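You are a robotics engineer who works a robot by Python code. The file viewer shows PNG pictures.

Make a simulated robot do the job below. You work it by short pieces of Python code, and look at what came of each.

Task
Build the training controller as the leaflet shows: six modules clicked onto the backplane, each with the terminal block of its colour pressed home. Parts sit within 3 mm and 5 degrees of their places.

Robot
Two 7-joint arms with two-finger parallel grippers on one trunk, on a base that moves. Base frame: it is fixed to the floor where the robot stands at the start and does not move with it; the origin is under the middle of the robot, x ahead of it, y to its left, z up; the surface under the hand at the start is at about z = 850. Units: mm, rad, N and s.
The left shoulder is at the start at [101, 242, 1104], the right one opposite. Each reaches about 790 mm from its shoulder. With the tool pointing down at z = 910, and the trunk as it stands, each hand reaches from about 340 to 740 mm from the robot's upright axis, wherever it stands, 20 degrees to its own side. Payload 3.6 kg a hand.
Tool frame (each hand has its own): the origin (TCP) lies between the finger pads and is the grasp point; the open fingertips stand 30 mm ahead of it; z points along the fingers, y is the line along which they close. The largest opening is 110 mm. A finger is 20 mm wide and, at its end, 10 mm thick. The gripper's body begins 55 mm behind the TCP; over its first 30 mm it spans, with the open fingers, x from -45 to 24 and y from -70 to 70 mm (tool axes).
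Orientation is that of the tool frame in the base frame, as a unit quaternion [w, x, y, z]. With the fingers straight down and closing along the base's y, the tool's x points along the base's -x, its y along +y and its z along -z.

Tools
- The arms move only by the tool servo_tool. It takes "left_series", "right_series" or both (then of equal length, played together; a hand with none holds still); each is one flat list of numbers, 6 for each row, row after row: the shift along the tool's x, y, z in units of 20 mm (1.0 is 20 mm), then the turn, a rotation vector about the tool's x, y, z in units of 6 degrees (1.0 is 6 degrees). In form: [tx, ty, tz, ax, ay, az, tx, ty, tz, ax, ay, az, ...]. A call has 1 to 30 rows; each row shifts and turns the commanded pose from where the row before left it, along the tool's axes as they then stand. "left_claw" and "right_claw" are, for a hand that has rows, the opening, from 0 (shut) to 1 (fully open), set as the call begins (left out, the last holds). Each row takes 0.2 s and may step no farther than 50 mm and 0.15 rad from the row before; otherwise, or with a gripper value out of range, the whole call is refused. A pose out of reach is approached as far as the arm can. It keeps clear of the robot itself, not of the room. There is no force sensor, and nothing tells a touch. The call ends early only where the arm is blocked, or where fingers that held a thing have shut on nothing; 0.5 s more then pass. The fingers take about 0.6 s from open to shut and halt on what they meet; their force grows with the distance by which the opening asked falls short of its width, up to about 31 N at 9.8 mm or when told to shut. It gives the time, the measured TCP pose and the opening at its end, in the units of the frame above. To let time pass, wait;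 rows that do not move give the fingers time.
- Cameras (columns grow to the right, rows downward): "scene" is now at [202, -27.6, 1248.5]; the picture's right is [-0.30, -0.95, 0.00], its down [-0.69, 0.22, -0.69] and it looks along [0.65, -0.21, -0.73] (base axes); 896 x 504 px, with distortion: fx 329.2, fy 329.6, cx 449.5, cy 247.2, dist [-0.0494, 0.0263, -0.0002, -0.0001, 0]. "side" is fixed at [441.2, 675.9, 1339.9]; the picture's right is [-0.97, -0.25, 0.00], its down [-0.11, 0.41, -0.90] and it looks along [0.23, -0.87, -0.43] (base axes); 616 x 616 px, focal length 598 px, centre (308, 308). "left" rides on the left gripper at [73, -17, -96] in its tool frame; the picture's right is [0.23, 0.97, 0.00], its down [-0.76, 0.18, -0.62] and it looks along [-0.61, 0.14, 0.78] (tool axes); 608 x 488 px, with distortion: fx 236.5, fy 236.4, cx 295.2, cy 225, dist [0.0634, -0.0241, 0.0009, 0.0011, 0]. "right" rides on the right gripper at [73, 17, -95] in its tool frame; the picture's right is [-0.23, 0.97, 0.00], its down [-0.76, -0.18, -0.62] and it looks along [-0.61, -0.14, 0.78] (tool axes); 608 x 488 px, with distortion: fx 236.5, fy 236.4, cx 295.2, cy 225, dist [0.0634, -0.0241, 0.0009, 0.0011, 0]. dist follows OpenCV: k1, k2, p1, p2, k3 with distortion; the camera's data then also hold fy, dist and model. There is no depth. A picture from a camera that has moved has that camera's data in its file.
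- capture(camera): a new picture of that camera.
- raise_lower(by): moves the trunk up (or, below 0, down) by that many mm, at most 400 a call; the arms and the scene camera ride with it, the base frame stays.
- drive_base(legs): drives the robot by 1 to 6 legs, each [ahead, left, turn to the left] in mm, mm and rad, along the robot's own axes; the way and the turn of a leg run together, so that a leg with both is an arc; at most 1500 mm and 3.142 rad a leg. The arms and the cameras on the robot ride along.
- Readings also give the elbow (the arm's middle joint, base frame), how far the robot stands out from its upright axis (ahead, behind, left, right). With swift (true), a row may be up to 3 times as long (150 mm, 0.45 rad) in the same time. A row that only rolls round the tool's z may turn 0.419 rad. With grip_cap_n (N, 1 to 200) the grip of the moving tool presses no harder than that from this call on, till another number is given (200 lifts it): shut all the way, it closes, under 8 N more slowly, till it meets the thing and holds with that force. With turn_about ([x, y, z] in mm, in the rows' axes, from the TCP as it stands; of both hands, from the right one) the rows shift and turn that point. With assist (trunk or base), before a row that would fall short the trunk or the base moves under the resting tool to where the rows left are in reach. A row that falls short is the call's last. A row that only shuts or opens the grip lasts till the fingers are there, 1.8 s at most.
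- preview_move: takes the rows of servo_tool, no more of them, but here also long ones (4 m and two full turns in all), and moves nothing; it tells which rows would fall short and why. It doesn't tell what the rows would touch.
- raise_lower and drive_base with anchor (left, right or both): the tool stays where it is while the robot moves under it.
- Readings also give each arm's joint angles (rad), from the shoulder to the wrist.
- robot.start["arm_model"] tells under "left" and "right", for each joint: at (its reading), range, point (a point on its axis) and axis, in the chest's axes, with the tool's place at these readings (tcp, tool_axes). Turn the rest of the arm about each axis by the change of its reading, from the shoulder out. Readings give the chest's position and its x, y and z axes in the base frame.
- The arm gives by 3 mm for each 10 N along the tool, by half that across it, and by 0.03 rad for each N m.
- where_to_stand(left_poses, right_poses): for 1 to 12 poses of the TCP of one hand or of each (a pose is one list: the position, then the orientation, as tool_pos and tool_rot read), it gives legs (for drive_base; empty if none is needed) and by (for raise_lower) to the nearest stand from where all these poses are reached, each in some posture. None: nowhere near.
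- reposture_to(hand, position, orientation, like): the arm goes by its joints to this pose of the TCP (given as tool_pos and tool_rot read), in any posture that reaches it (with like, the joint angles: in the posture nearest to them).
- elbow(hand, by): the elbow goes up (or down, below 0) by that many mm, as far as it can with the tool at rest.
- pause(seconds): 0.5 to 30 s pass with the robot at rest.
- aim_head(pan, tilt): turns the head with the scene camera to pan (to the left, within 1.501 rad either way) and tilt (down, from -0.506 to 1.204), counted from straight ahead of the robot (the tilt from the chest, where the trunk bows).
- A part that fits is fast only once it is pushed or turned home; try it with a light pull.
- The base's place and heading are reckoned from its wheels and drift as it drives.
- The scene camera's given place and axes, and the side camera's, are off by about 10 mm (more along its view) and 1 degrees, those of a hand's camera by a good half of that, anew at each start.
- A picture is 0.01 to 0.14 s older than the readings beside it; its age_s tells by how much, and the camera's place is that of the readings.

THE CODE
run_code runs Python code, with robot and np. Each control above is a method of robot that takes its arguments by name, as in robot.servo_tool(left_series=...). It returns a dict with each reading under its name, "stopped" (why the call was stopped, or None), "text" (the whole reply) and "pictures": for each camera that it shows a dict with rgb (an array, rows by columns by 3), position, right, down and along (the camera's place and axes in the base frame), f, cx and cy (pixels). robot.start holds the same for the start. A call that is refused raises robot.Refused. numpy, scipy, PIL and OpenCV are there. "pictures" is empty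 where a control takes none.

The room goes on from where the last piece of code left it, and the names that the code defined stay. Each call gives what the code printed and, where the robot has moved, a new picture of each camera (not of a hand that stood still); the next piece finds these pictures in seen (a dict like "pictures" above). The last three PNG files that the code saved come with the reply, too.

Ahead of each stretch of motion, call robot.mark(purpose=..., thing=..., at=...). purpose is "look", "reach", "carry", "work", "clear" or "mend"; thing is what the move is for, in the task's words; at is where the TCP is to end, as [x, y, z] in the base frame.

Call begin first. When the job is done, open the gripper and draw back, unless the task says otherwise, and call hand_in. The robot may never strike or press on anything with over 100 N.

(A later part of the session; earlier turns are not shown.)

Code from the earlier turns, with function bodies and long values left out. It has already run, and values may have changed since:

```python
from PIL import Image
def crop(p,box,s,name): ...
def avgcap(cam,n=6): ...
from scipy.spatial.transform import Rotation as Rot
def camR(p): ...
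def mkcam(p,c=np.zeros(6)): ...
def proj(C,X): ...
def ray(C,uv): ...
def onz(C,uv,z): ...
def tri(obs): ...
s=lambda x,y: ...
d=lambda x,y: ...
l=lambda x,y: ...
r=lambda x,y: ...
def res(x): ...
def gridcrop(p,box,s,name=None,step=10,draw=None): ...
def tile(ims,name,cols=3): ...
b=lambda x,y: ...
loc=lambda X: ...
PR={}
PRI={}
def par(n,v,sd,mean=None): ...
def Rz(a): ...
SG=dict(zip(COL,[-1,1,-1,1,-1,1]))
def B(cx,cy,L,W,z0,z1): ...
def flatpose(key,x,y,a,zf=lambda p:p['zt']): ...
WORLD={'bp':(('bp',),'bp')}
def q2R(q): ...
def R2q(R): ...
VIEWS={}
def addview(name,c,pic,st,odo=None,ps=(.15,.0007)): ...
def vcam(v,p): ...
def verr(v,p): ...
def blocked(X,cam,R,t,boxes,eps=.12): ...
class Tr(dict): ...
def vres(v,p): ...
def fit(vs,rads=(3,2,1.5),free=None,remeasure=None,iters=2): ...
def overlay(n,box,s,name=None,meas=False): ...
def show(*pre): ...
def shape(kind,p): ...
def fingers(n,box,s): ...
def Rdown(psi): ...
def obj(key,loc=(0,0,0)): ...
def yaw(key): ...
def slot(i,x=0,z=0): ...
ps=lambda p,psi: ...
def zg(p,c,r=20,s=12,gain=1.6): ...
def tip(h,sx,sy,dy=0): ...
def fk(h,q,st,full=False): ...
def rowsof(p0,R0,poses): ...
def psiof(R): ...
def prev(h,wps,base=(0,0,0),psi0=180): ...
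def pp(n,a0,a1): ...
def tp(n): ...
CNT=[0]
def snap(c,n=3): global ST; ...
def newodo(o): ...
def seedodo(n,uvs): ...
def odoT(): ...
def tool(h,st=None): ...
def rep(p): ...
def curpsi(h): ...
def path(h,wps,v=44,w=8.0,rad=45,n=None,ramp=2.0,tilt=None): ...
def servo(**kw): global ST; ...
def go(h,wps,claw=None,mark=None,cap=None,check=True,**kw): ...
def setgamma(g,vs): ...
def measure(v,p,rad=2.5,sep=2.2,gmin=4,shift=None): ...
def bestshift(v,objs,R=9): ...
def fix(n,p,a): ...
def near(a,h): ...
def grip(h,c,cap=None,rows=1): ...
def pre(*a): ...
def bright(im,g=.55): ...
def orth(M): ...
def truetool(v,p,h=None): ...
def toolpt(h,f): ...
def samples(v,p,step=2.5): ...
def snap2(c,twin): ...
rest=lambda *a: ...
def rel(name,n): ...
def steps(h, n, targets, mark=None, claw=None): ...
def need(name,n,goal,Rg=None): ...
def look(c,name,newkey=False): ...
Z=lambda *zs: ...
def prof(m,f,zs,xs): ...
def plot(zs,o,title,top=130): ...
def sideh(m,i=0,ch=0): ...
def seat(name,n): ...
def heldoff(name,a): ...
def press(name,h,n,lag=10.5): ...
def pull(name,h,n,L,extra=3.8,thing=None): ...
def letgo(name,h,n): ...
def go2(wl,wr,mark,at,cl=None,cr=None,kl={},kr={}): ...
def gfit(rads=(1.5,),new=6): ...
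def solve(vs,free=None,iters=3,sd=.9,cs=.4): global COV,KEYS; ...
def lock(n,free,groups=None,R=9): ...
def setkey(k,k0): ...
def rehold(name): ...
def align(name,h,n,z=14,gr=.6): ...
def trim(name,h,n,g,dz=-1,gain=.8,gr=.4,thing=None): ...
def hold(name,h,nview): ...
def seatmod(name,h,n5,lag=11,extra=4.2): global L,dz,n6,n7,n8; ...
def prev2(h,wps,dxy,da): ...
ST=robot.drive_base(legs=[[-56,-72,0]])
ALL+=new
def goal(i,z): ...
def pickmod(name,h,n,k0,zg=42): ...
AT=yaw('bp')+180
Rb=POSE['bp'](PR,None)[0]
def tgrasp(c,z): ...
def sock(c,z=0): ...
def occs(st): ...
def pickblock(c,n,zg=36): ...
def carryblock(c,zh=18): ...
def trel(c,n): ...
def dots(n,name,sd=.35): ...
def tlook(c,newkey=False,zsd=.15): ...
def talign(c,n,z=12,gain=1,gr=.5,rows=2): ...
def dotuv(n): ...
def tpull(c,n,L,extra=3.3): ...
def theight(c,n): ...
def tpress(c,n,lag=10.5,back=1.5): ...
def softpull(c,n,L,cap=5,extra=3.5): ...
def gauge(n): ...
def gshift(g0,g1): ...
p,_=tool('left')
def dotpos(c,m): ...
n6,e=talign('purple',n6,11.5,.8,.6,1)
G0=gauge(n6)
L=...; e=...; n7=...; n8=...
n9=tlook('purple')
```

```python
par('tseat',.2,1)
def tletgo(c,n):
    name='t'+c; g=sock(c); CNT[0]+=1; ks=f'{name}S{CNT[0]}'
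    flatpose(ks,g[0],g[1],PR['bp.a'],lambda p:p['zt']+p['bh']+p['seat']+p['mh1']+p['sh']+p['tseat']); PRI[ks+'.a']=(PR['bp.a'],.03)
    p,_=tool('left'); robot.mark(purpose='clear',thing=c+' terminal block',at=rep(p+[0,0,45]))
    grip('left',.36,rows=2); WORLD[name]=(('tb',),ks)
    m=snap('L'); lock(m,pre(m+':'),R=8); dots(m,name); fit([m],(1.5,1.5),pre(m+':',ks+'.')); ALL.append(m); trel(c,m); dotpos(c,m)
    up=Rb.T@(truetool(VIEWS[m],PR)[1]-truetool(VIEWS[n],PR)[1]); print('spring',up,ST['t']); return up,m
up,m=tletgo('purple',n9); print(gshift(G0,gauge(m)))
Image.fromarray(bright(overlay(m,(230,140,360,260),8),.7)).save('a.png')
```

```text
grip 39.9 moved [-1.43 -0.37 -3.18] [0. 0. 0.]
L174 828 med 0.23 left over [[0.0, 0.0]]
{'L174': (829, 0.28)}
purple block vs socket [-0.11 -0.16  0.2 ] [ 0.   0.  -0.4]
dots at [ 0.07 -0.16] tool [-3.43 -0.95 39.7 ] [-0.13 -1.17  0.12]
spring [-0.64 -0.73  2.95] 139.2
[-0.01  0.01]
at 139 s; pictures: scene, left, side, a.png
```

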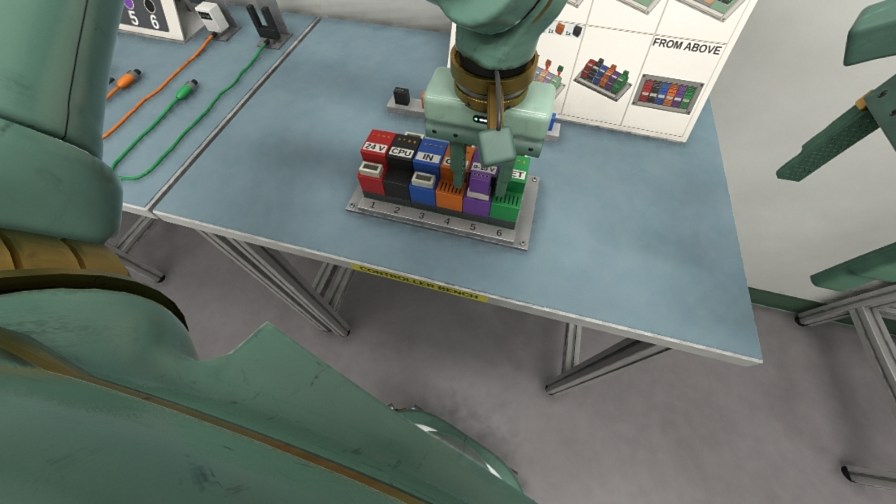

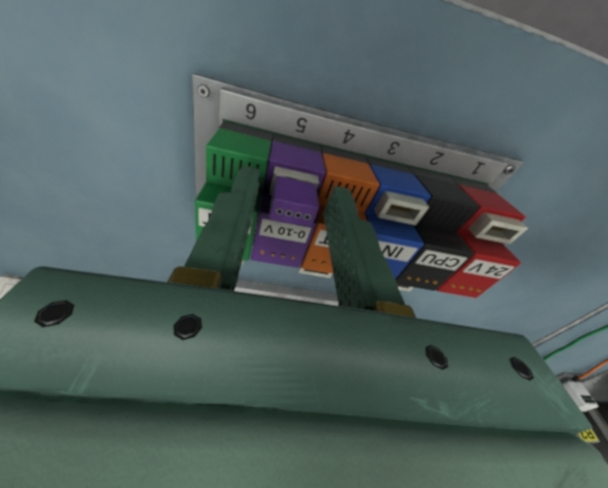

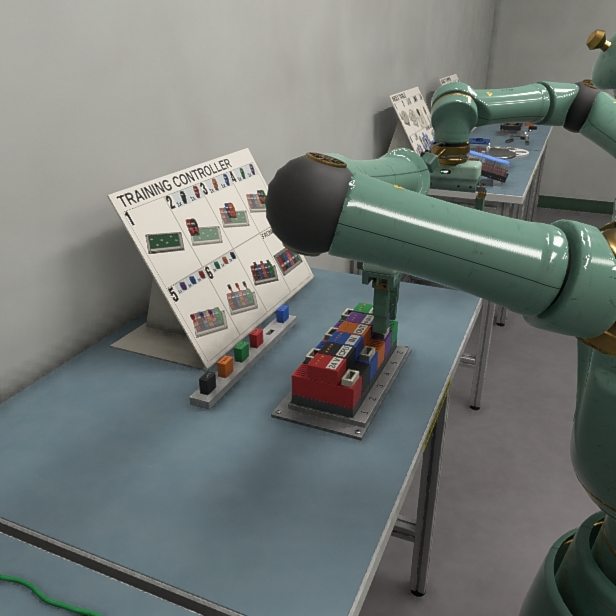

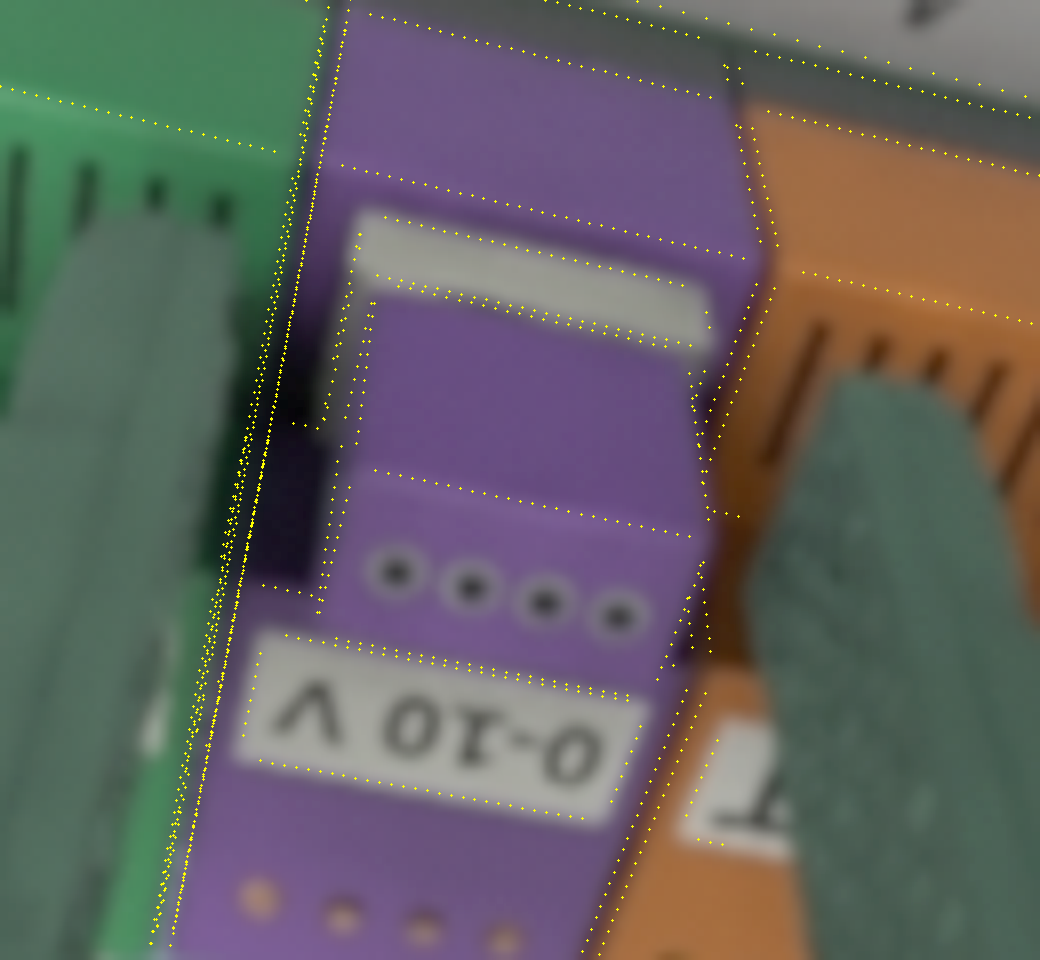

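```python
def toblock(c):
    p,_=tool('left'); z=sock(c)[2]+76
    go('left',[(np.array([p[0],p[1],z]),AT),(np.r_[tgrasp(c,0)[:2],z-6],AT),(tgrasp(c,70),AT)],claw=.36,mark=('reach',c+' terminal block'),v=36,rad=20)
    n=snap('L'); lock(n,pre(n+':')); ALL.append(n); R,t=truetool(VIEWS[n],PR); print('block in tool',R.T@(obj('t'+c+'0')-t)); return n
def pickblock(c,n,zg=36):
    name='t'+c; h='left'
    go(h,[fix(n,tgrasp(c,zg),AT)],mark=('reach',c+' terminal block'),v=18)
    n1=snap('L'); lock(n1,pre(n1+':')); dots(n1,name); solve([n1],pre(n1+':'),2,sd=.5); ALL.append(n1)
    R,t=truetool(VIEWS[n1],PR); e=R.T@(obj(name+'0')-t); print('block in tool',e); assert np.abs(e-[2*SG[c],0,zg]).max()<3.5
    grip(h,0,rows=2); assert 20<ST[h+'_grip_width']<26
    key=hold(name,h,n1); PRI[key+'.1']=(0,.25); PRI[key+'.3']=(0,.004); PRI[key+'.5']=(0,.004); PRI[key+'.4']=(0,.008); PRI[key+'.2']=(PR[key+'.2'],.15)
    n2=tlook(c); ALL.append(n2); show(key+'.'); print(dotuv(n2)); return key
def carryblock(c,zh=19):
    name='t'+c; p,_=tool('left'); off=heldoff(name,AT); top=sock(c,42 if SG[c]<0 else 34)-off
    go('left',[(p+[0,0,22],AT),(np.array([p[0]-4,p[1],top[2]+2]),AT),(top,AT),(sock(c,zh)+Rb@[1.0*SG[c],0,0]-off,AT)],claw=0,mark=('carry',c+' terminal block'),v=32,rad=24,ramp=3.5)
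    n5=tlook(c,True); ALL.append(n5); show(WORLD[name][1]+'.'); print(dotuv(n5)); trel(c,n5); return n5
n=toblock('blue'); key=pickblock('blue',n); n5=carryblock('blue')
Image.fromarray(bright(overlay(n5,(230,140,360,260),7),.7)).save('a.png')
```

```text
left 10 rows; at [ 725.36 -223.79  930.5 ] err [-1.38  1.72 -2.18] rot err [-0.22  0.13  0.05] grip 39.9 q [1.908, 0.281, -1.731, 1.021, 2.306, -1.838, 1.581] chest z 1108.2
L176 303 med 0.2 left over [[0.0, 0.0]]
block in tool [-2.33 -1.7  67.65]
left 4 rows; at [ 727.53 -227.96  899.4 ] err [ 2.   -2.66  0.56] rot err [ 0.23 -0.02 -0.26] grip 39.9 q [1.85, 0.274, -1.731, 1.011, 2.239, -1.772, 1.56] chest z 1108.2
L177 307 med 0.2 left over [[0.0, 0.0]]
block in tool [-1.22  1.96 36.95]
grip 23.0 moved [ 1.64  0.75 -0.2 ] [-0.11  0.01  0.  ]
L179 293 med 0.27 left over [[0.0, 0.0]]
tblueH178.0=-1.98 tblueH178.1=-0.01 tblueH178.2=36.94 tblueH178.3=-0.06 tblueH178.4=-0.10 tblueH178.5=0.10
[292.54 215.53]
left 14 rows; at [544.59 -54.   973.8 ] err [-0.79 -0.18 -0.63] rot err [ 0.1  -0.12  0.18] grip 22.9 q [2.197, 0.949, -1.799, 2.251, 2.379, -1.817, 2.11] chest z 1108.2
L181 1036 med 0.26 left over [[0.0, 0.0]]
tblueH180.0=-1.77 tblueH180.1=0.02 tblueH180.2=36.90 tblueH180.3=-0.06 tblueH180.4=0.03 tblueH180.5=0.11
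[292.6  215.56]
blue block vs socket [-0.93  0.4  19.55] [-0.05 -0.32 -0.29]
at 147 s; pictures: scene, left, side, a.png
```

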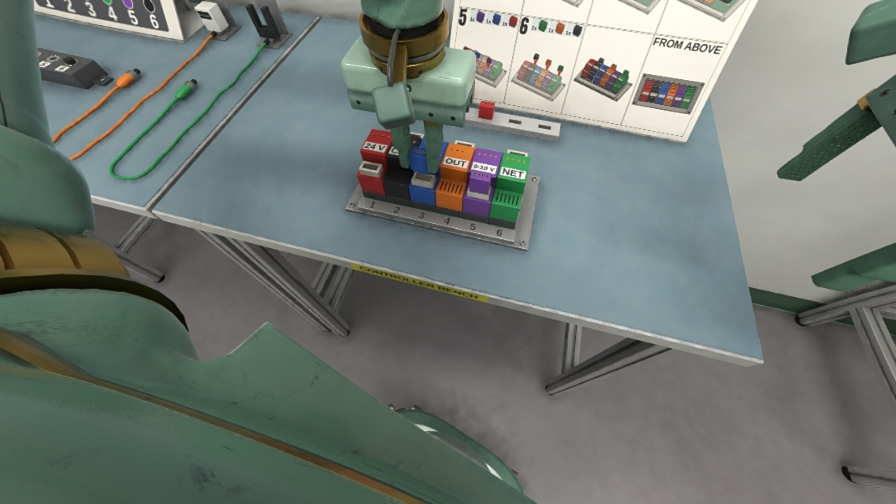

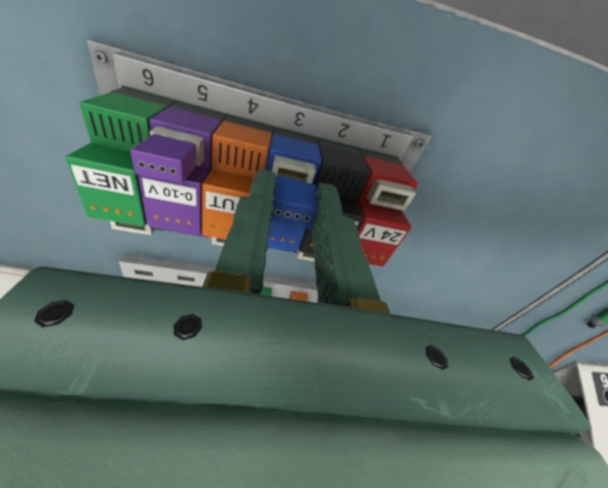

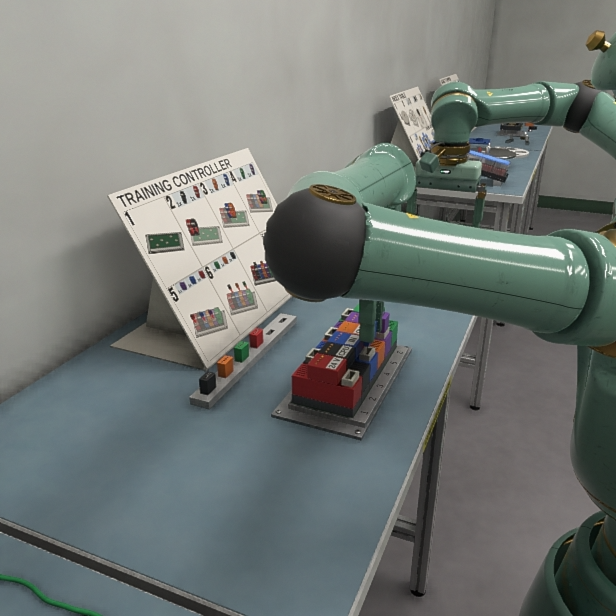

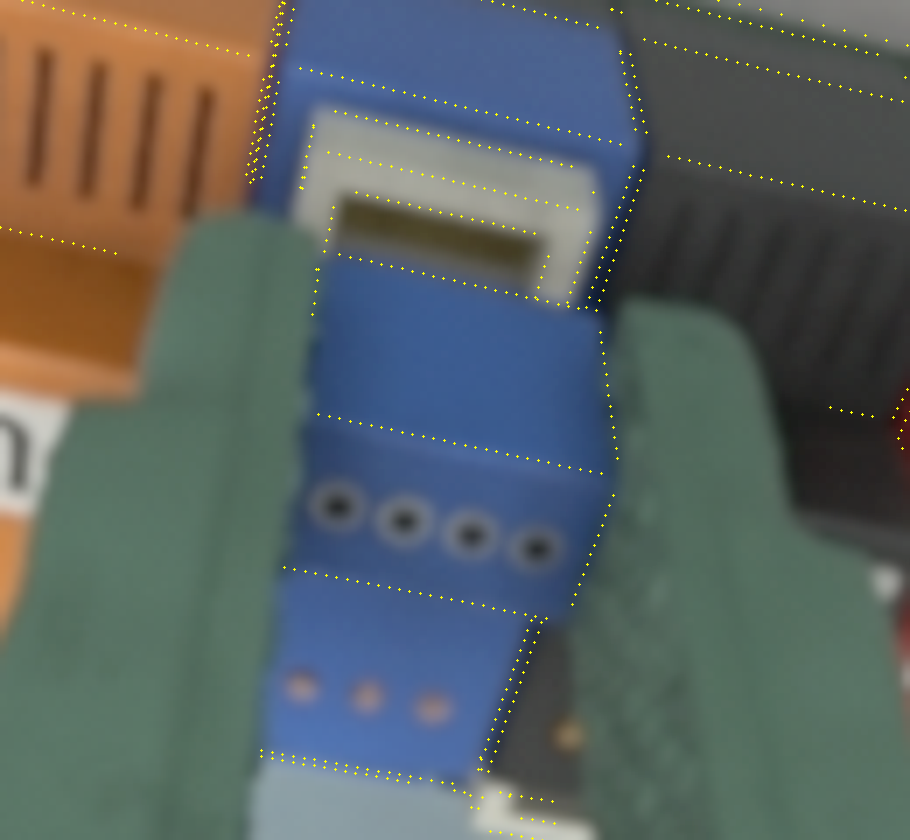

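```python
def seatblock(c,n5,lag=9.5,extra=1.2):
    global n6,n7,n8,L,G0,moved,gs
    n6,e=talign(c,n5,12); moved=None
    if np.abs(e[:2]).max()>=.75: n6,e=talign(c,n6,min(e[2],11),.8,.3,1)
    ALL.append(n6)
    if np.abs(e[:2]).max()>=.85: return
    G0=gauge(n6); n7,e,L=tpress(c,n6,lag,back=2.5); dotpos(c,n7); print('gauge',gshift(G0,gauge(n7)))
    if e[2]>1.3: return
    u_=L+extra; steps('left',n7,Z(u_*.6,u_,u_),mark=('work',c+' terminal block'))
    n8=tlook(c); dotpos(c,n8); gs=gshift(G0,gauge(n8)); moved=theight(c,n8)-theight(c,n7); print('gauge',gs,'moved',moved)
seatblock('blue',n5)
```

```text
asked [ 0.96 -0.57 -7.54] got [-0.2 -0.1 -5.4] z 968.4 turn [0. 0. 0.] grip 22.9 t 147.5
L182 1084 med 0.24 left over [[0.0, 0.0]]
blue block vs socket [-0.55  0.33 11.86] [ 0.   -0.29 -0.24]
asked [  0.3   -0.24 -14.36] got [  2.     0.13 -13.4 ] z 955.0 turn [-0.13 -0.22  0.  ] grip 22.9 t 149.7
L185 1188 med 0.28 left over [[0.0, 0.0]]
blue block vs socket [ 0.39  0.07 -0.04] [-0.17 -0.51 -0.33]
lag 2.4073248449305993 height 36.786594711722614 dots [0.05 0.39] gauge [0.2056, -0.0972, 0.9738]
dots at [0.18 0.08] tool [-2.    0.09 36.79] [ 0.22 -0.51  0.2 ]
gauge [ 0.07 -0.09]
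asked [0.   0.   3.61] got [ 1.9  -0.27  0.7 ] z 955.7 turn [ 0.02  0.34 -0.11] grip 22.9 t 150.4
L187 1173 med 0.31 left over [[0.0, 0.0]]
dots at [1.23 0.27] tool [-1.11  0.21 37.18] [ 0.16 -0.15  0.21]
gauge [ 0.01 -0.12] moved 0.39203107814807936
at 150 s; pictures: scene, left, side
```

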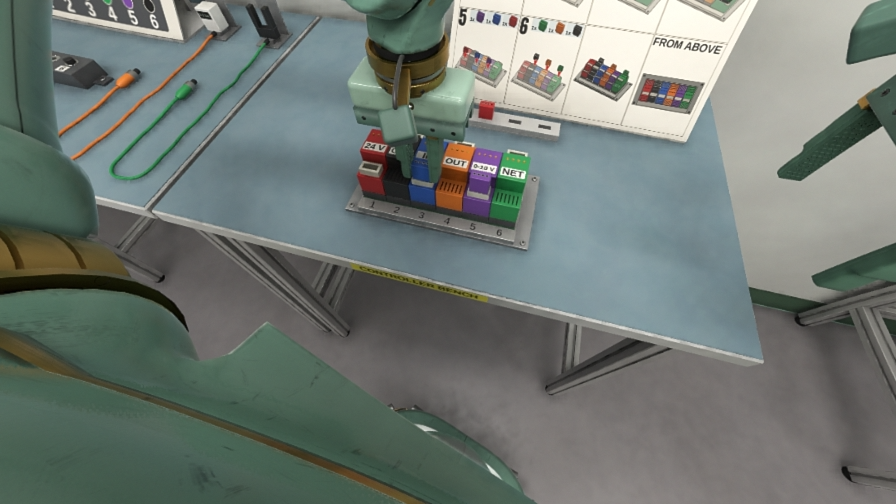

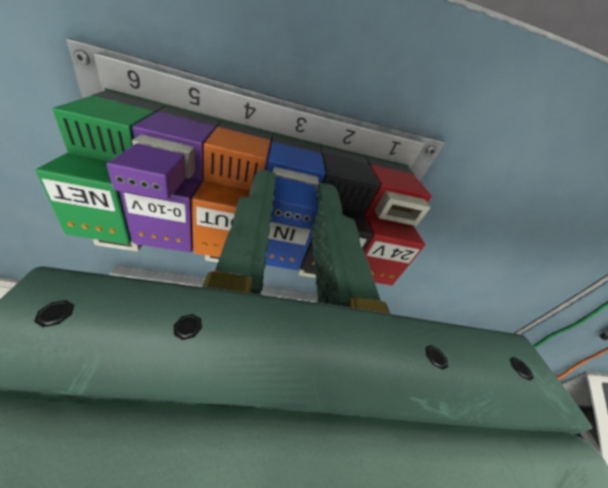

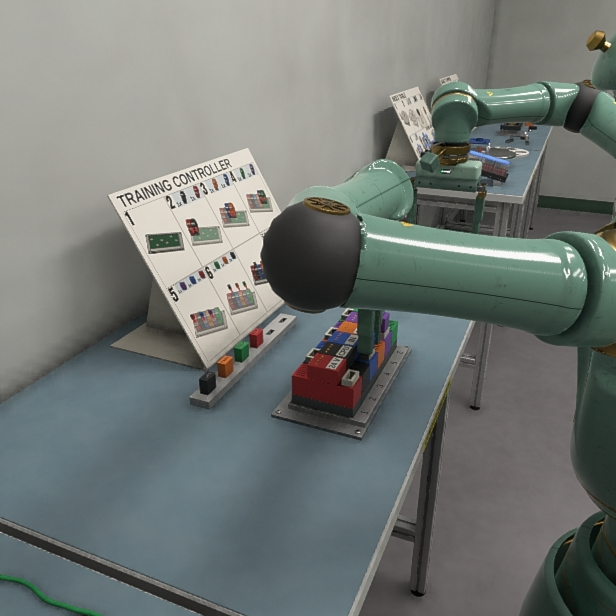

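```python
def redo(c,n,lag=9.5,extra=1.4,latfix=(0,0)):
    global n6,n7,n8,L,G0,moved,gs
    z0=trel(c,n)[0][2]; lf=Rb@[latfix[0],latfix[1],0]
    steps('left',n,[(lf*f+[0,0,z-z0],np.zeros(3)) for f,z in zip((.5,1,1,1,1,1,1),(z0+4,14,24,27,22,15,12.5))],mark=('work',c+' terminal block'))
    n6=tlook(c,True); e,a=trel(c,n6); dotpos(c,n6); moved=None
    if np.abs(e[:2]).max()>=.7: n6,e=talign(c,n6,min(e[2],11),.8,.3,1)
    if np.abs(e[:2]).max()>=.85: return
    G0=gauge(n6); n7,e,L=tpress(c,n6,lag,back=2.5); dotpos(c,n7); print('gauge',gshift(G0,gauge(n7)))
    if e[2]>1.3: return
    u_=L+extra; steps('left',n7,Z(u_*.6,u_,u_),mark=('work',c+' terminal block'))
    n8=tlook(c); dotpos(c,n8); gs=gshift(G0,gauge(n8)); moved=theight(c,n8)-theight(c,n7); print('gauge',gs,'moved',moved)
redo('blue',n8,latfix=(-.6,0))
```

```text
blue block vs socket [1.1  0.22 0.38] [-0.11 -0.12 -0.32]
asked [-0.59  0.09 12.12] got [-2.3   0.16 12.7 ] z 968.4 turn [-0.01 -0.11  0.  ] grip 22.9 t 152.1
L190 1065 med 0.3 left over [[0.0, 0.0]]
blue block vs socket [ 0.25  0.78 12.58] [-0.12 -0.14 -0.31]
dots at [9.3  2.81] tool [-1.89  0.75 49.28] [ 0.17 -0.26  0.19]
asked [-0.27 -0.62 -1.58] got [ 1.    0.22 -2.6 ] z 965.8 turn [ 0.11 -0.01  0.11] grip 22.9 t 152.7
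L191 1047 med 0.3 left over [[0.0, 0.0]]
blue block vs socket [ 0.17  0.49 11.19] [-0.03 -0.11 -0.25]
asked [ -0.15  -0.27 -13.69] got [ -1.09  -0.42 -11.3 ] z 954.5 turn [-0.02 -0.34  0.12] grip 22.9 t 155.0
L194 1174 med 0.29 left over [[0.0, 0.0]]
blue block vs socket [0.15 0.01 0.23] [-0.12 -0.6  -0.24]
lag 2.706300134434514 height 36.90352387644748 dots [-0.    0.01] gauge [0.2059, -0.0972, 0.9737]
dots at [0.09 0.04] tool [-2.22  0.   36.9 ] [ 0.17 -0.71  0.12]
gauge [-0.03  0.  ]
asked [0.   0.   4.11] got [0.1 0.  0.1] z 954.6 turn [-0.11  0.12 -0.  ] grip 22.9 t 155.8
L196 1174 med 0.28 left over [[0.0, 0.0]]
dots at [ 0.17 -0.06] tool [-2.12 -0.11 36.94] [ 0.12 -0.58  0.09]
gauge [-0.02  0.24] moved 0.03836869869905968
at 156 s; pictures: scene, side
```

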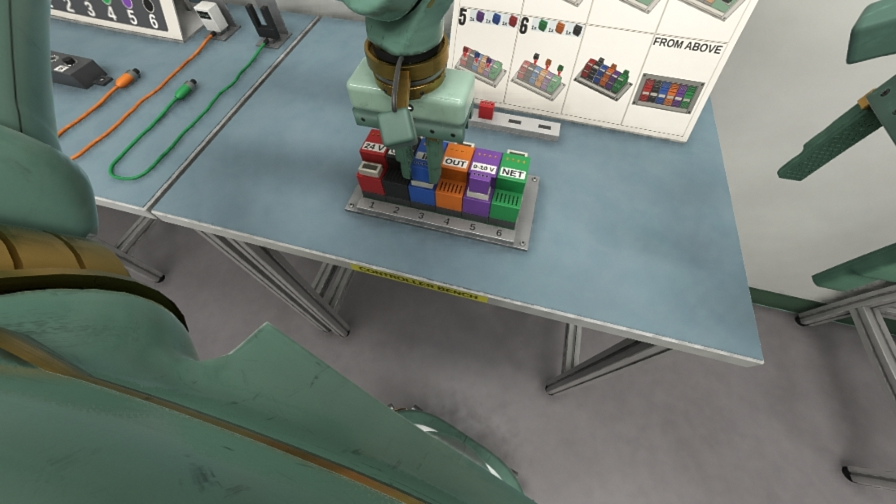

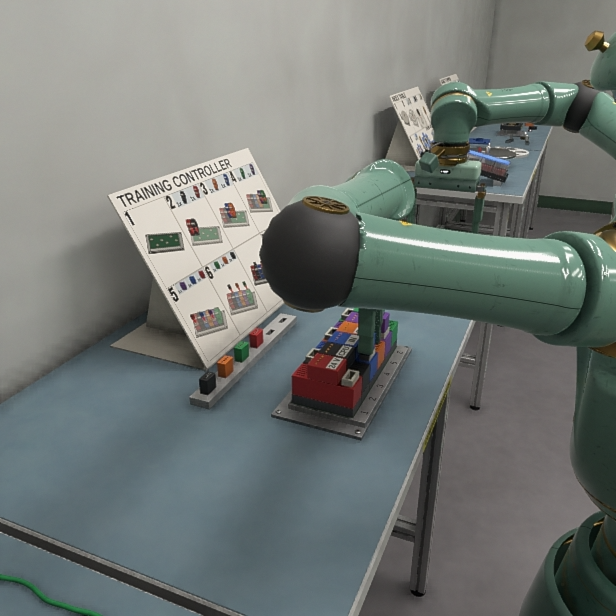

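```python
up,m=tletgo('blue',n8)
if up[2]>1.2:
    n=toblock('red'); key=pickblock('red',n); n5=carryblock('red')
    Image.fromarray(bright(overlay(n5,(230,140,360,260),6),.7)).save('a.png')
```

```text
grip 40.0 moved [ 0.57 -0.11 -2.7 ] [-0.57  0.05  0.  ]
L199 1069 med 0.3 left over [[-0.5, 0.0]]
{'L199': (1070, 0.31)}
blue block vs socket [ 0.02 -0.29  0.2 ] [ 0.    0.   -0.39]
dots at [ 0.19 -0.3 ] tool [-3.33 -0.17 39.07] [-0.45 -0.34  0.03]
spring [-1.21 -0.06  2.12] 156.5
left 10 rows; at [ 741.95 -127.3   932.6 ] err [ 0.34 -0.52 -0.08] rot err [ 0.14  0.33 -0.17] grip 40.0 q [1.93, 0.579, -1.733, 1.283, 2.285, -1.834, 1.55] chest z 1109.1
L200 247 med 0.2 left over [[0.0, 0.0]]
block in tool [-1.69  0.4  71.1 ]
left 4 rows; at [ 740.65 -127.12  897.  ] err [-0.96 -0.02 -0.5 ] rot err [ 0.14  0.33 -0.23] grip 40.0 q [1.861, 0.585, -1.733, 1.293, 2.204, -1.761, 1.524] chest z 1109.1
L201 269 med 0.24 left over [[0.0, 0.0]]
block in tool [-2.56 -1.01 34.62]
grip 23.0 moved [-0.82 -0.78 -2.  ] [-0.15 -0.45  0.35]
L203 282 med 0.26 left over [[0.0, 0.0]]
tredH202.0=-2.09 tredH202.1=0.06 tredH202.2=34.63 tredH202.3=0.16 tredH202.4=-0.05 tredH202.5=-0.11
[292.81 218.6 ]
left 14 rows; at [556.74  21.02 967.9 ] err [ 0.82  3.62 -4.22] rot err [0.   0.   0.18] grip 23.0 q [2.21, 1.225, -1.819, 2.327, 2.386, -1.922, 1.979] chest z 1109.1
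L205 1049 med 0.29 left over [[0.5, 0.0]]
tredH204.0=-1.95 tredH204.1=0.07 tredH204.2=34.56 tredH204.3=0.18 tredH204.4=0.12 tredH204.5=-0.12
[292.83 218.62]
red block vs socket [-1.23  3.18 14.47] [-0.11 -0.    0.06]
at 164 s; pictures: scene, left, side, a.png
```

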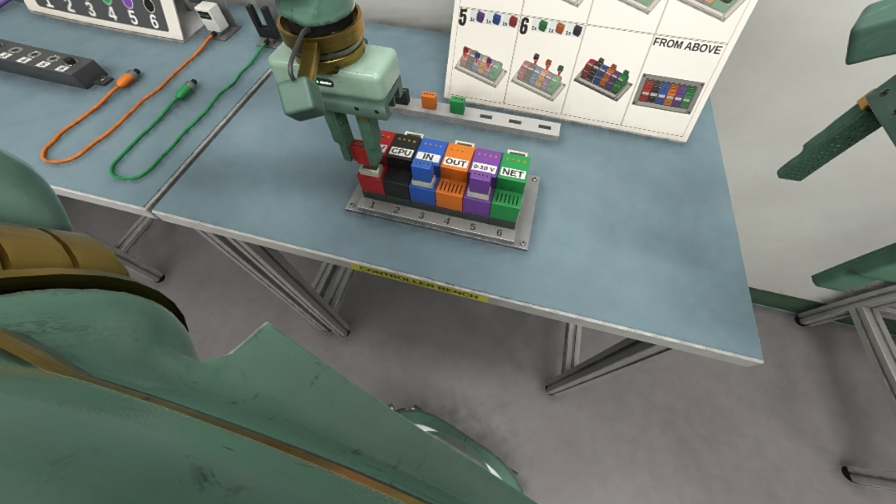

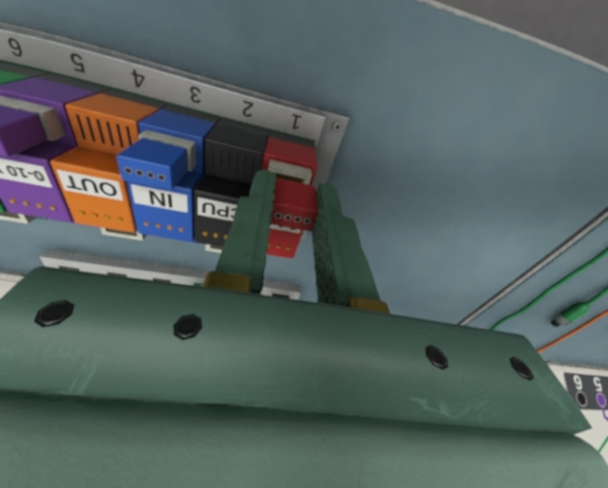

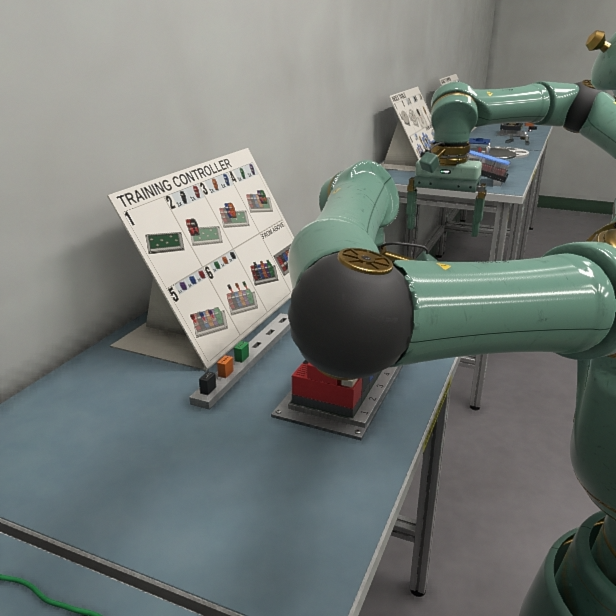

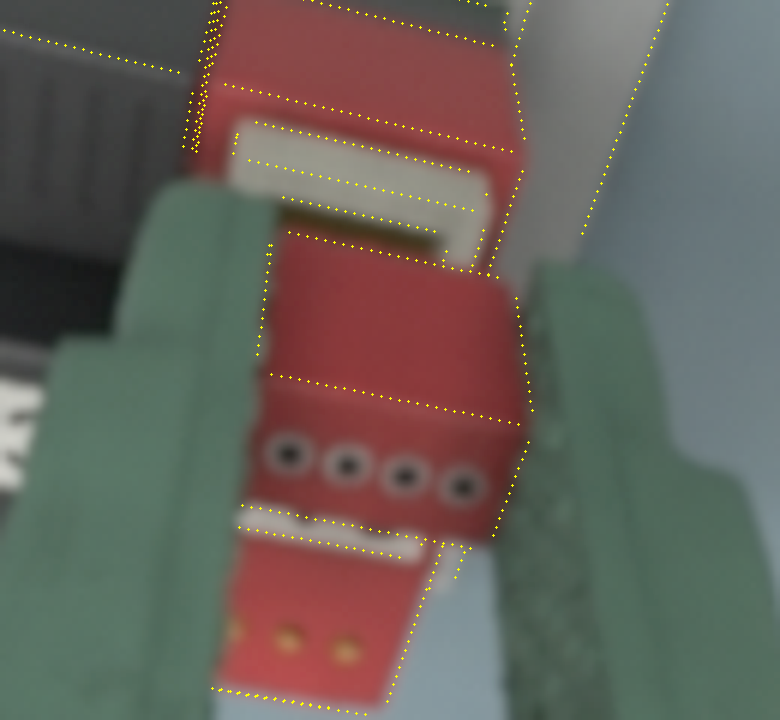

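```python
seatblock('red',n5,extra=1.4)
```

```text
asked [ 0.74 -3.36 -2.47] got [-0.1 -5.8 -2.3] z 965.6 turn [0. 0. 0.] grip 23.0 t 164.8
L206 1106 med 0.29 left over [[0.5, 0.0]]
red block vs socket [-0.37 -1.51 12.32] [-0.14  0.05  0.03]
asked [ 0.45  1.13 -1.32] got [ 0.08  1.   -1.4 ] z 964.2 turn [0. 0. 0.] grip 23.0 t 165.3
L207 1118 med 0.29 left over [[0.5, 0.0]]
red block vs socket [-0.04 -0.65 11.87] [-0.14 -0.03  0.04]
asked [  0.08   0.38 -14.37] got [ -0.43   1.89 -12.1 ] z 952.1 turn [ 0.11 -0.12 -0.  ] grip 23.0 t 167.5
L210 1100 med 0.33 left over [[0.5, 0.0]]
red block vs socket [ 0.31  0.16 -0.13] [-0.16 -0.17  0.05]
lag 2.3546762455449652 height 34.440613144892495 dots [-0.04  0.05] gauge [0.2057, -0.097, 0.9738]
dots at [0.17 0.18] tool [-1.91  0.07 34.44] [-0.02 -0.24  0.07]
gauge [0.08 0.03]
asked [0.   0.   3.75] got [0. 0. 0.] z 952.1 turn [-0.   -0.    0.12] grip 23.0 t 168.2
L212 1088 med 0.34 left over [[0.5, 0.0]]
dots at [0.19 0.17] tool [-1.92  0.06 34.47] [-0.05 -0.24  0.06]
gauge [0.01 0.33] moved 0.03217931866947765
at 168 s; pictures: scene, left, side
```

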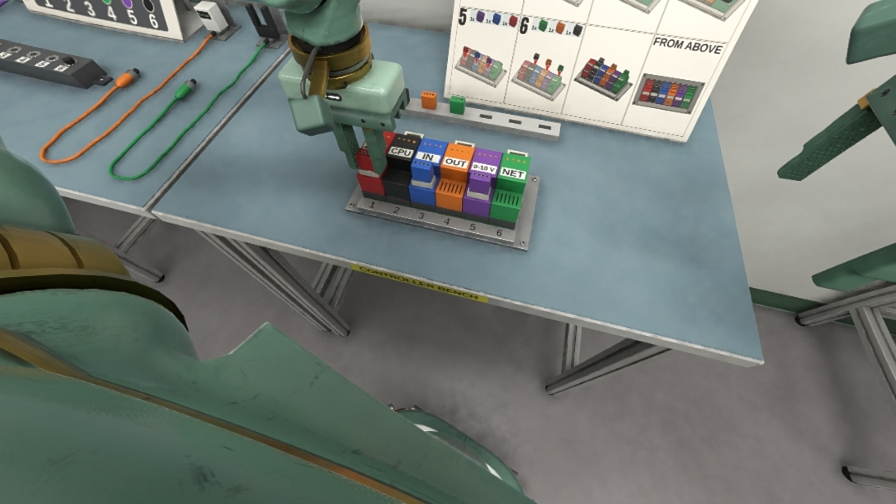

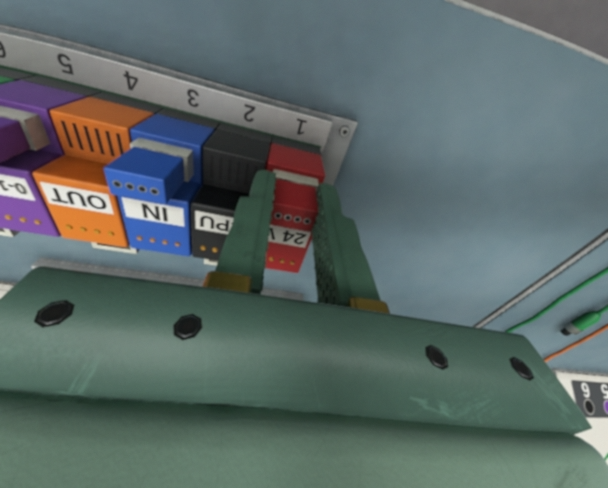

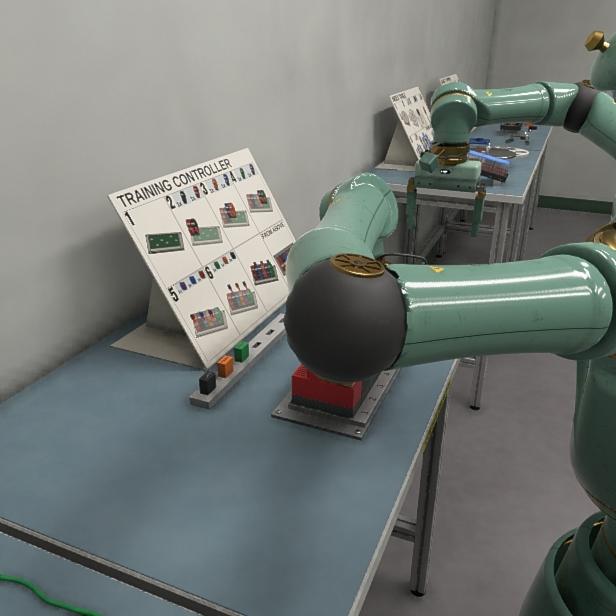

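```python
up,m=tletgo('red',n8)
if up[2]>1.2:
    gfit((1.5,),12)
    n=toblock('green'); key=pickblock('green',n); n5=carryblock('green',21)
    Image.fromarray(bright(overlay(n5,(200,90,380,260),6),.7)).save('a.png')
```

```text
grip 39.7 moved [ 0.68 -1.93 -2.91] [-0.01 -0.11  0.12]
L215 1019 med 0.33 left over [[0.5, 0.0]]
{'L215': (1010, 0.37)}
red block vs socket [-0.05  0.48  0.2 ] [0.   0.   0.49]
dots at [0.13 0.49] tool [-3.33 -0.26 36.49] [ 0.04 -0.4   0.07]
spring [-1.41 -0.32  2.02] 169.0
{'L176': 0.17, 'L177': 0.15, 'L179': 0.17, 'L181': 0.27, 'L182': 0.2, 'L199': 0.29, 'L200': 0.18, 'L201': 0.19, 'L203': 0.18, 'L205': 0.26, 'L207': 0.27, 'L215': 0.34}
left 10 rows; at [752.9  -76.44 931.8 ] err [ 0.05  1.7  -0.41] rot err [ 0.03  0.34 -0.31] grip 39.7 q [1.923, 0.712, -1.714, 1.349, 2.269, -1.855, 1.496] chest z 1107.2
L216 162 med 0.2 left over [[0.0, 0.0]]
block in tool [ 0.91 -1.91 70.56]
left 4 rows; at [753.54 -79.03 896.6 ] err [-0.03 -0.5  -0.65] rot err [-0.11  0.01  0.05] grip 39.7 q [1.848, 0.703, -1.709, 1.34, 2.182, -1.777, 1.456] chest z 1107.2
L217 193 med 0.15 left over [[0.0, 0.0]]
block in tool [ 3.4   0.49 34.76]
grip 22.8 moved [0.02 0.71 0.1 ] [-0.   -0.    0.12]
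L219 208 med 0.23 left over [[0.0, 0.0]]
tgreenH218.0=2.97 tgreenH218.1=0.08 tgreenH218.2=34.75 tgreenH218.3=0.01 tgreenH218.4=-0.26 tgreenH218.5=0.01
[295.22 210.62]
left 12 rows; at [ 606.54 -173.65  975.8 ] err [ 2.98 -0.87  1.94] rot err [ 0.45 -0.15 -0.31] grip 22.8 q [2.112, 0.557, -1.782, 1.758, 2.374, -1.777, 1.995] chest z 1108.8
L221 1131 med 0.18 left over [[-0.5, 0.0]]
tgreenH220.0=2.97 tgreenH220.1=0.10 tgreenH220.2=34.69 tgreenH220.3=0.02 tgreenH220.4=-0.33 tgreenH220.5=-0.00
[295.22 210.69]
green block vs socket [ 4.29 -0.3  23.84] [-0.34 -0.57  0.37]
at 176 s; pictures: scene, left, side, a.png
```

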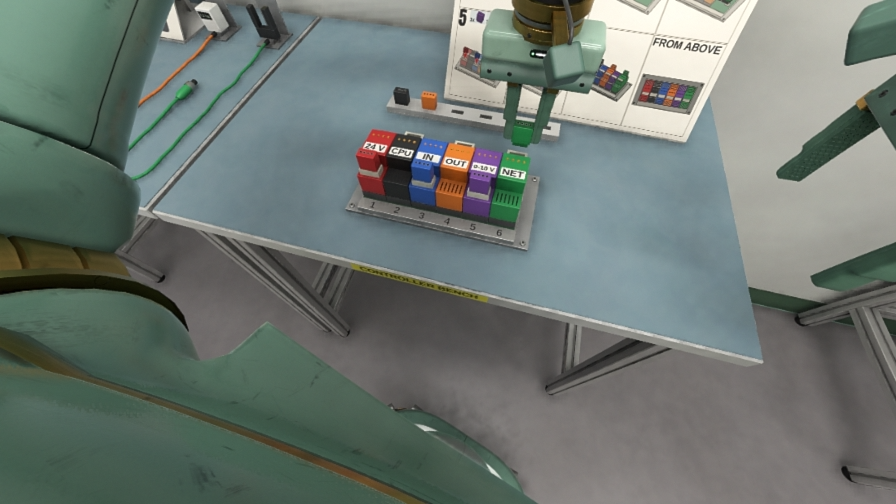

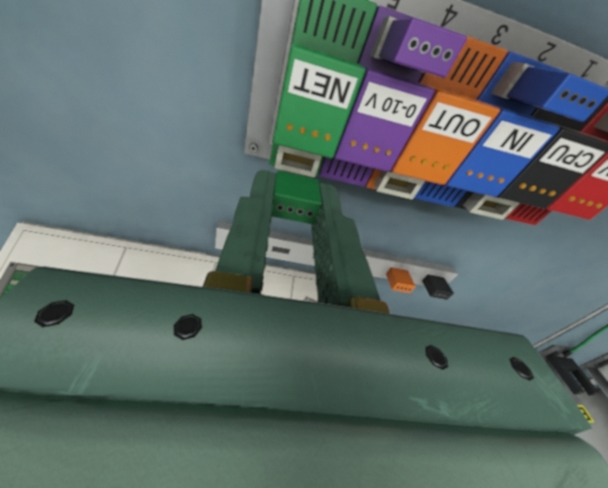

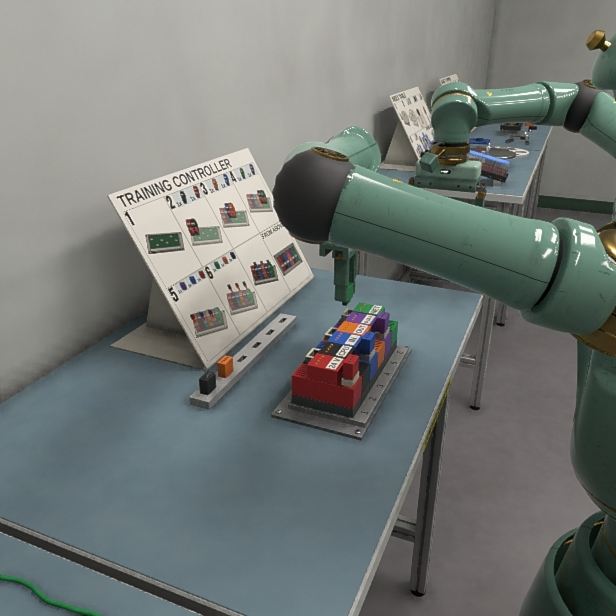

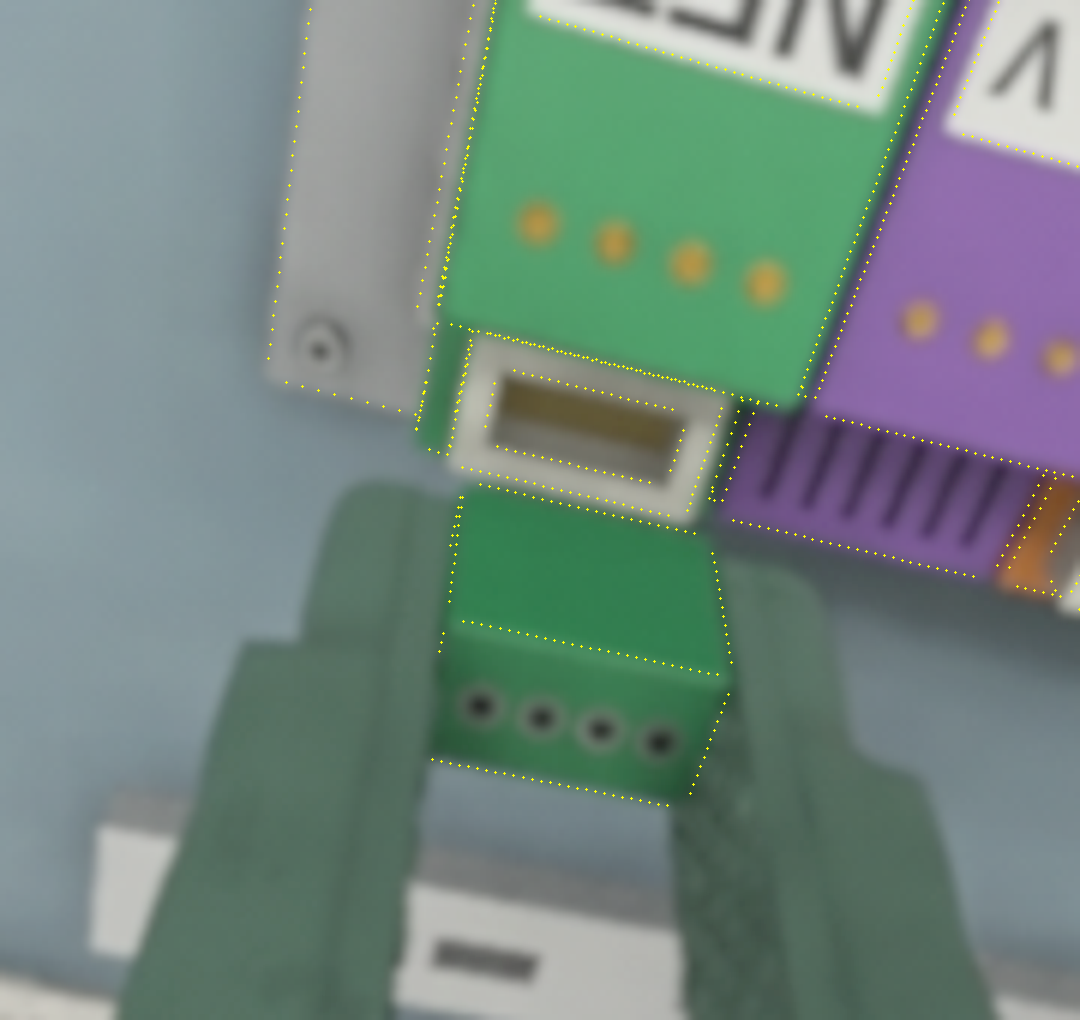

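```python
seatblock('green',n5,extra=1.4)
```

```text
asked [ -4.04   0.79 -11.85] got [ -4.15   3.03 -13.  ] z 962.8 turn [ 0.24  0.1  -0.  ] grip 22.8 t 177.1
L222 1393 med 0.2 left over [[-0.5, 0.0]]
green block vs socket [-0.47  0.78 11.19] [-0.26 -0.54  0.23]
asked [ 0.37 -0.74 -0.2 ] got [-1.18 -1.42 -0.2 ] z 962.6 turn [ 0.26  0.44 -0.47] grip 22.8 t 177.8
L223 1373 med 0.21 left over [[-0.5, 0.0]]
green block vs socket [-1.29  0.31 10.5 ] [-0.08 -0.1  -0.09]
at 178 s; pictures: scene, left, side
```

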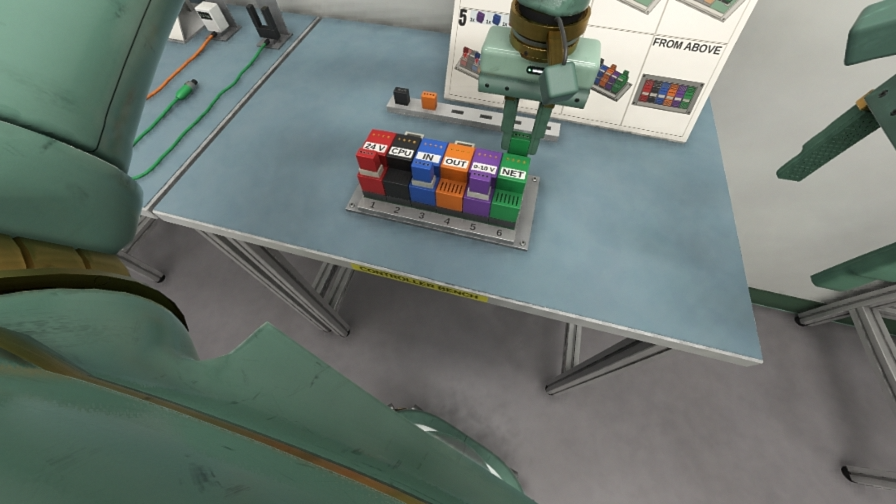

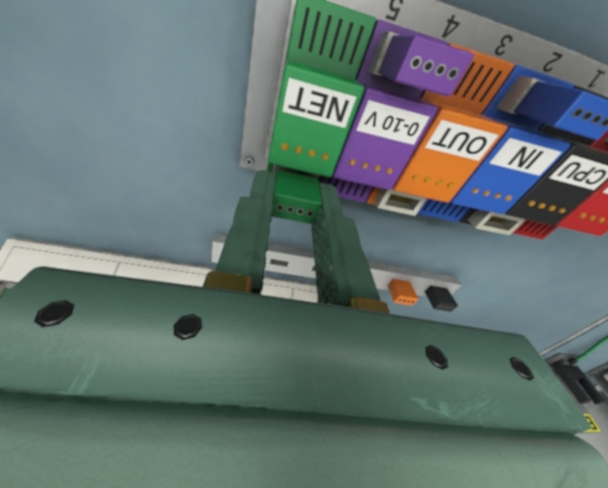

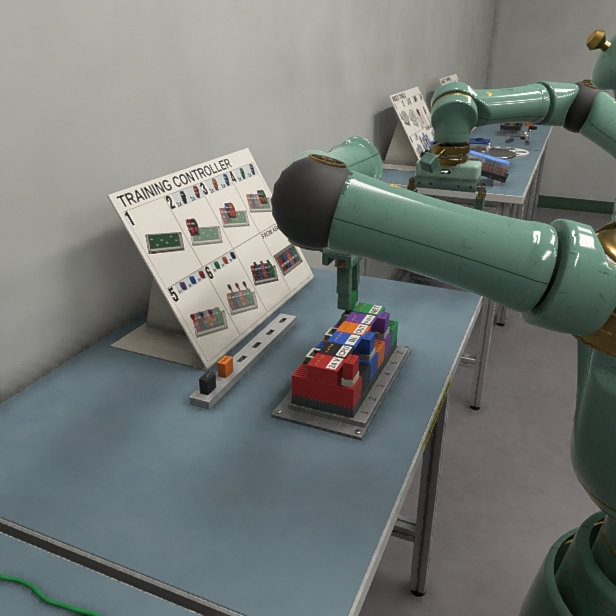

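```python
def finishblock(c,lag=9.5,extra=1.4):
    global n6,n7,n8,L,G0,moved,gs
    G0=gauge(n6); n7,e,L=tpress(c,n6,lag,back=2.5); dotpos(c,n7); print('gauge',gshift(G0,gauge(n7)))
    if e[2]>1.3: return
    u_=L+extra; steps('left',n7,Z(u_*.6,u_,u_),mark=('work',c+' terminal block'))
    n8=tlook(c); dotpos(c,n8); gs=gshift(G0,gauge(n8)); moved=theight(c,n8)-theight(c,n7); print('gauge',gs,'moved',moved)
n6,e=talign('green',n6,10.5,.65,0,1)
if np.abs(e[:2]).max()<.85: finishblock('green')
```

```text
asked [ 0.8  -0.32 -0.  ] got [ 2.02 -0.87 -0.2 ] z 962.4 turn [0. 0. 0.] grip 22.8 t 178.2
L224 1321 med 0.21 left over [[-0.5, 0.0]]
green block vs socket [-0.19  0.   10.94] [-0.    0.02 -0.04]
asked [  0.11  -0.02 -13.44] got [-1.31  0.48 -9.6 ] z 952.8 turn [ 0.1  -0.24 -0.  ] grip 22.8 t 180.5
L227 1330 med 0.2 left over [[-0.5, 0.0]]
green block vs socket [-0.02 -0.25  0.45] [-0.03 -0.33 -0.04]
lag 2.892162457256518 height 35.0352250326921 dots [ 0.03 -0.04] gauge [0.2047, -0.0965, 0.9741]
dots at [ 0.2 -0.2] tool [ 3.07 -0.34 35.04] [0.02 0.04 0.05]
gauge [ 0.03 -0.13]
asked [0.   0.   4.29] got [0.1 0.  0. ] z 952.8 turn [0.01 0.11 0.  ] grip 22.8 t 181.2
L229 1314 med 0.2 left over [[-0.5, 0.0]]
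dots at [ 0.25 -0.18] tool [ 3.1  -0.32 35.06] [0.02 0.11 0.05]
gauge [ 0.02 -0.04] moved 0.029218481204793534
at 181 s; pictures: scene, left, side
```

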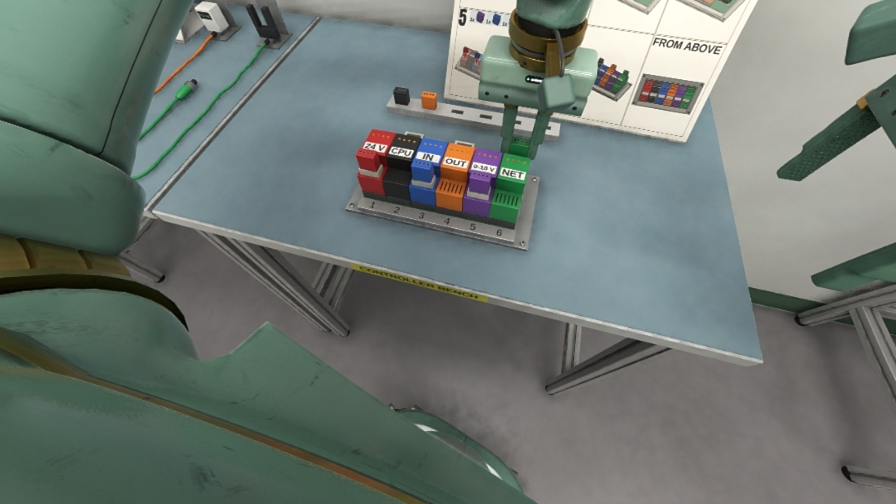

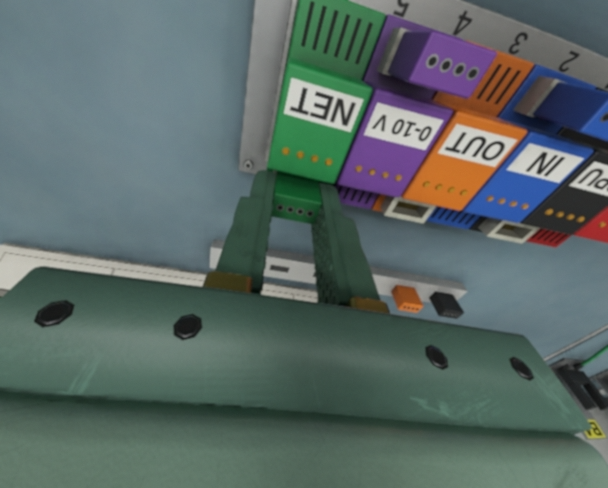

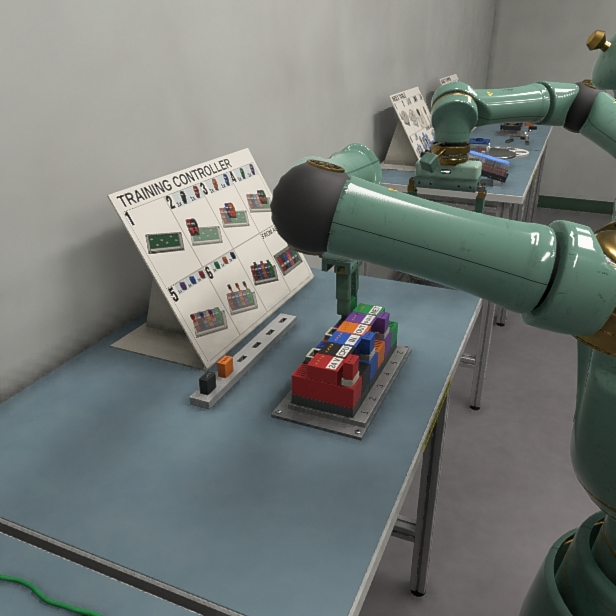

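```python
def more(c,d):
    global n8,gs,moved
    steps('left',n8,Z(d,d),mark=('work',c+' terminal block'))
    n8=tlook(c); dotpos(c,n8); gs=gshift(G0,gauge(n8)); moved=theight(c,n8)-theight(c,n7); print('gauge',gs,'moved',moved)
more('green',1.0)
```

```text
asked [0. 0. 1.] got [-0.   0.1  0.1] z 952.9 turn [0. 0. 0.] grip 22.8 t 181.7
L231 1316 med 0.2 left over [[-0.5, 0.0]]
dots at [ 0.25 -0.18] tool [ 3.11 -0.31 35.07] [0.02 0.11 0.05]
gauge [0.   0.04] moved 0.034455192721111416
at 182 s; pictures: scene, side
```

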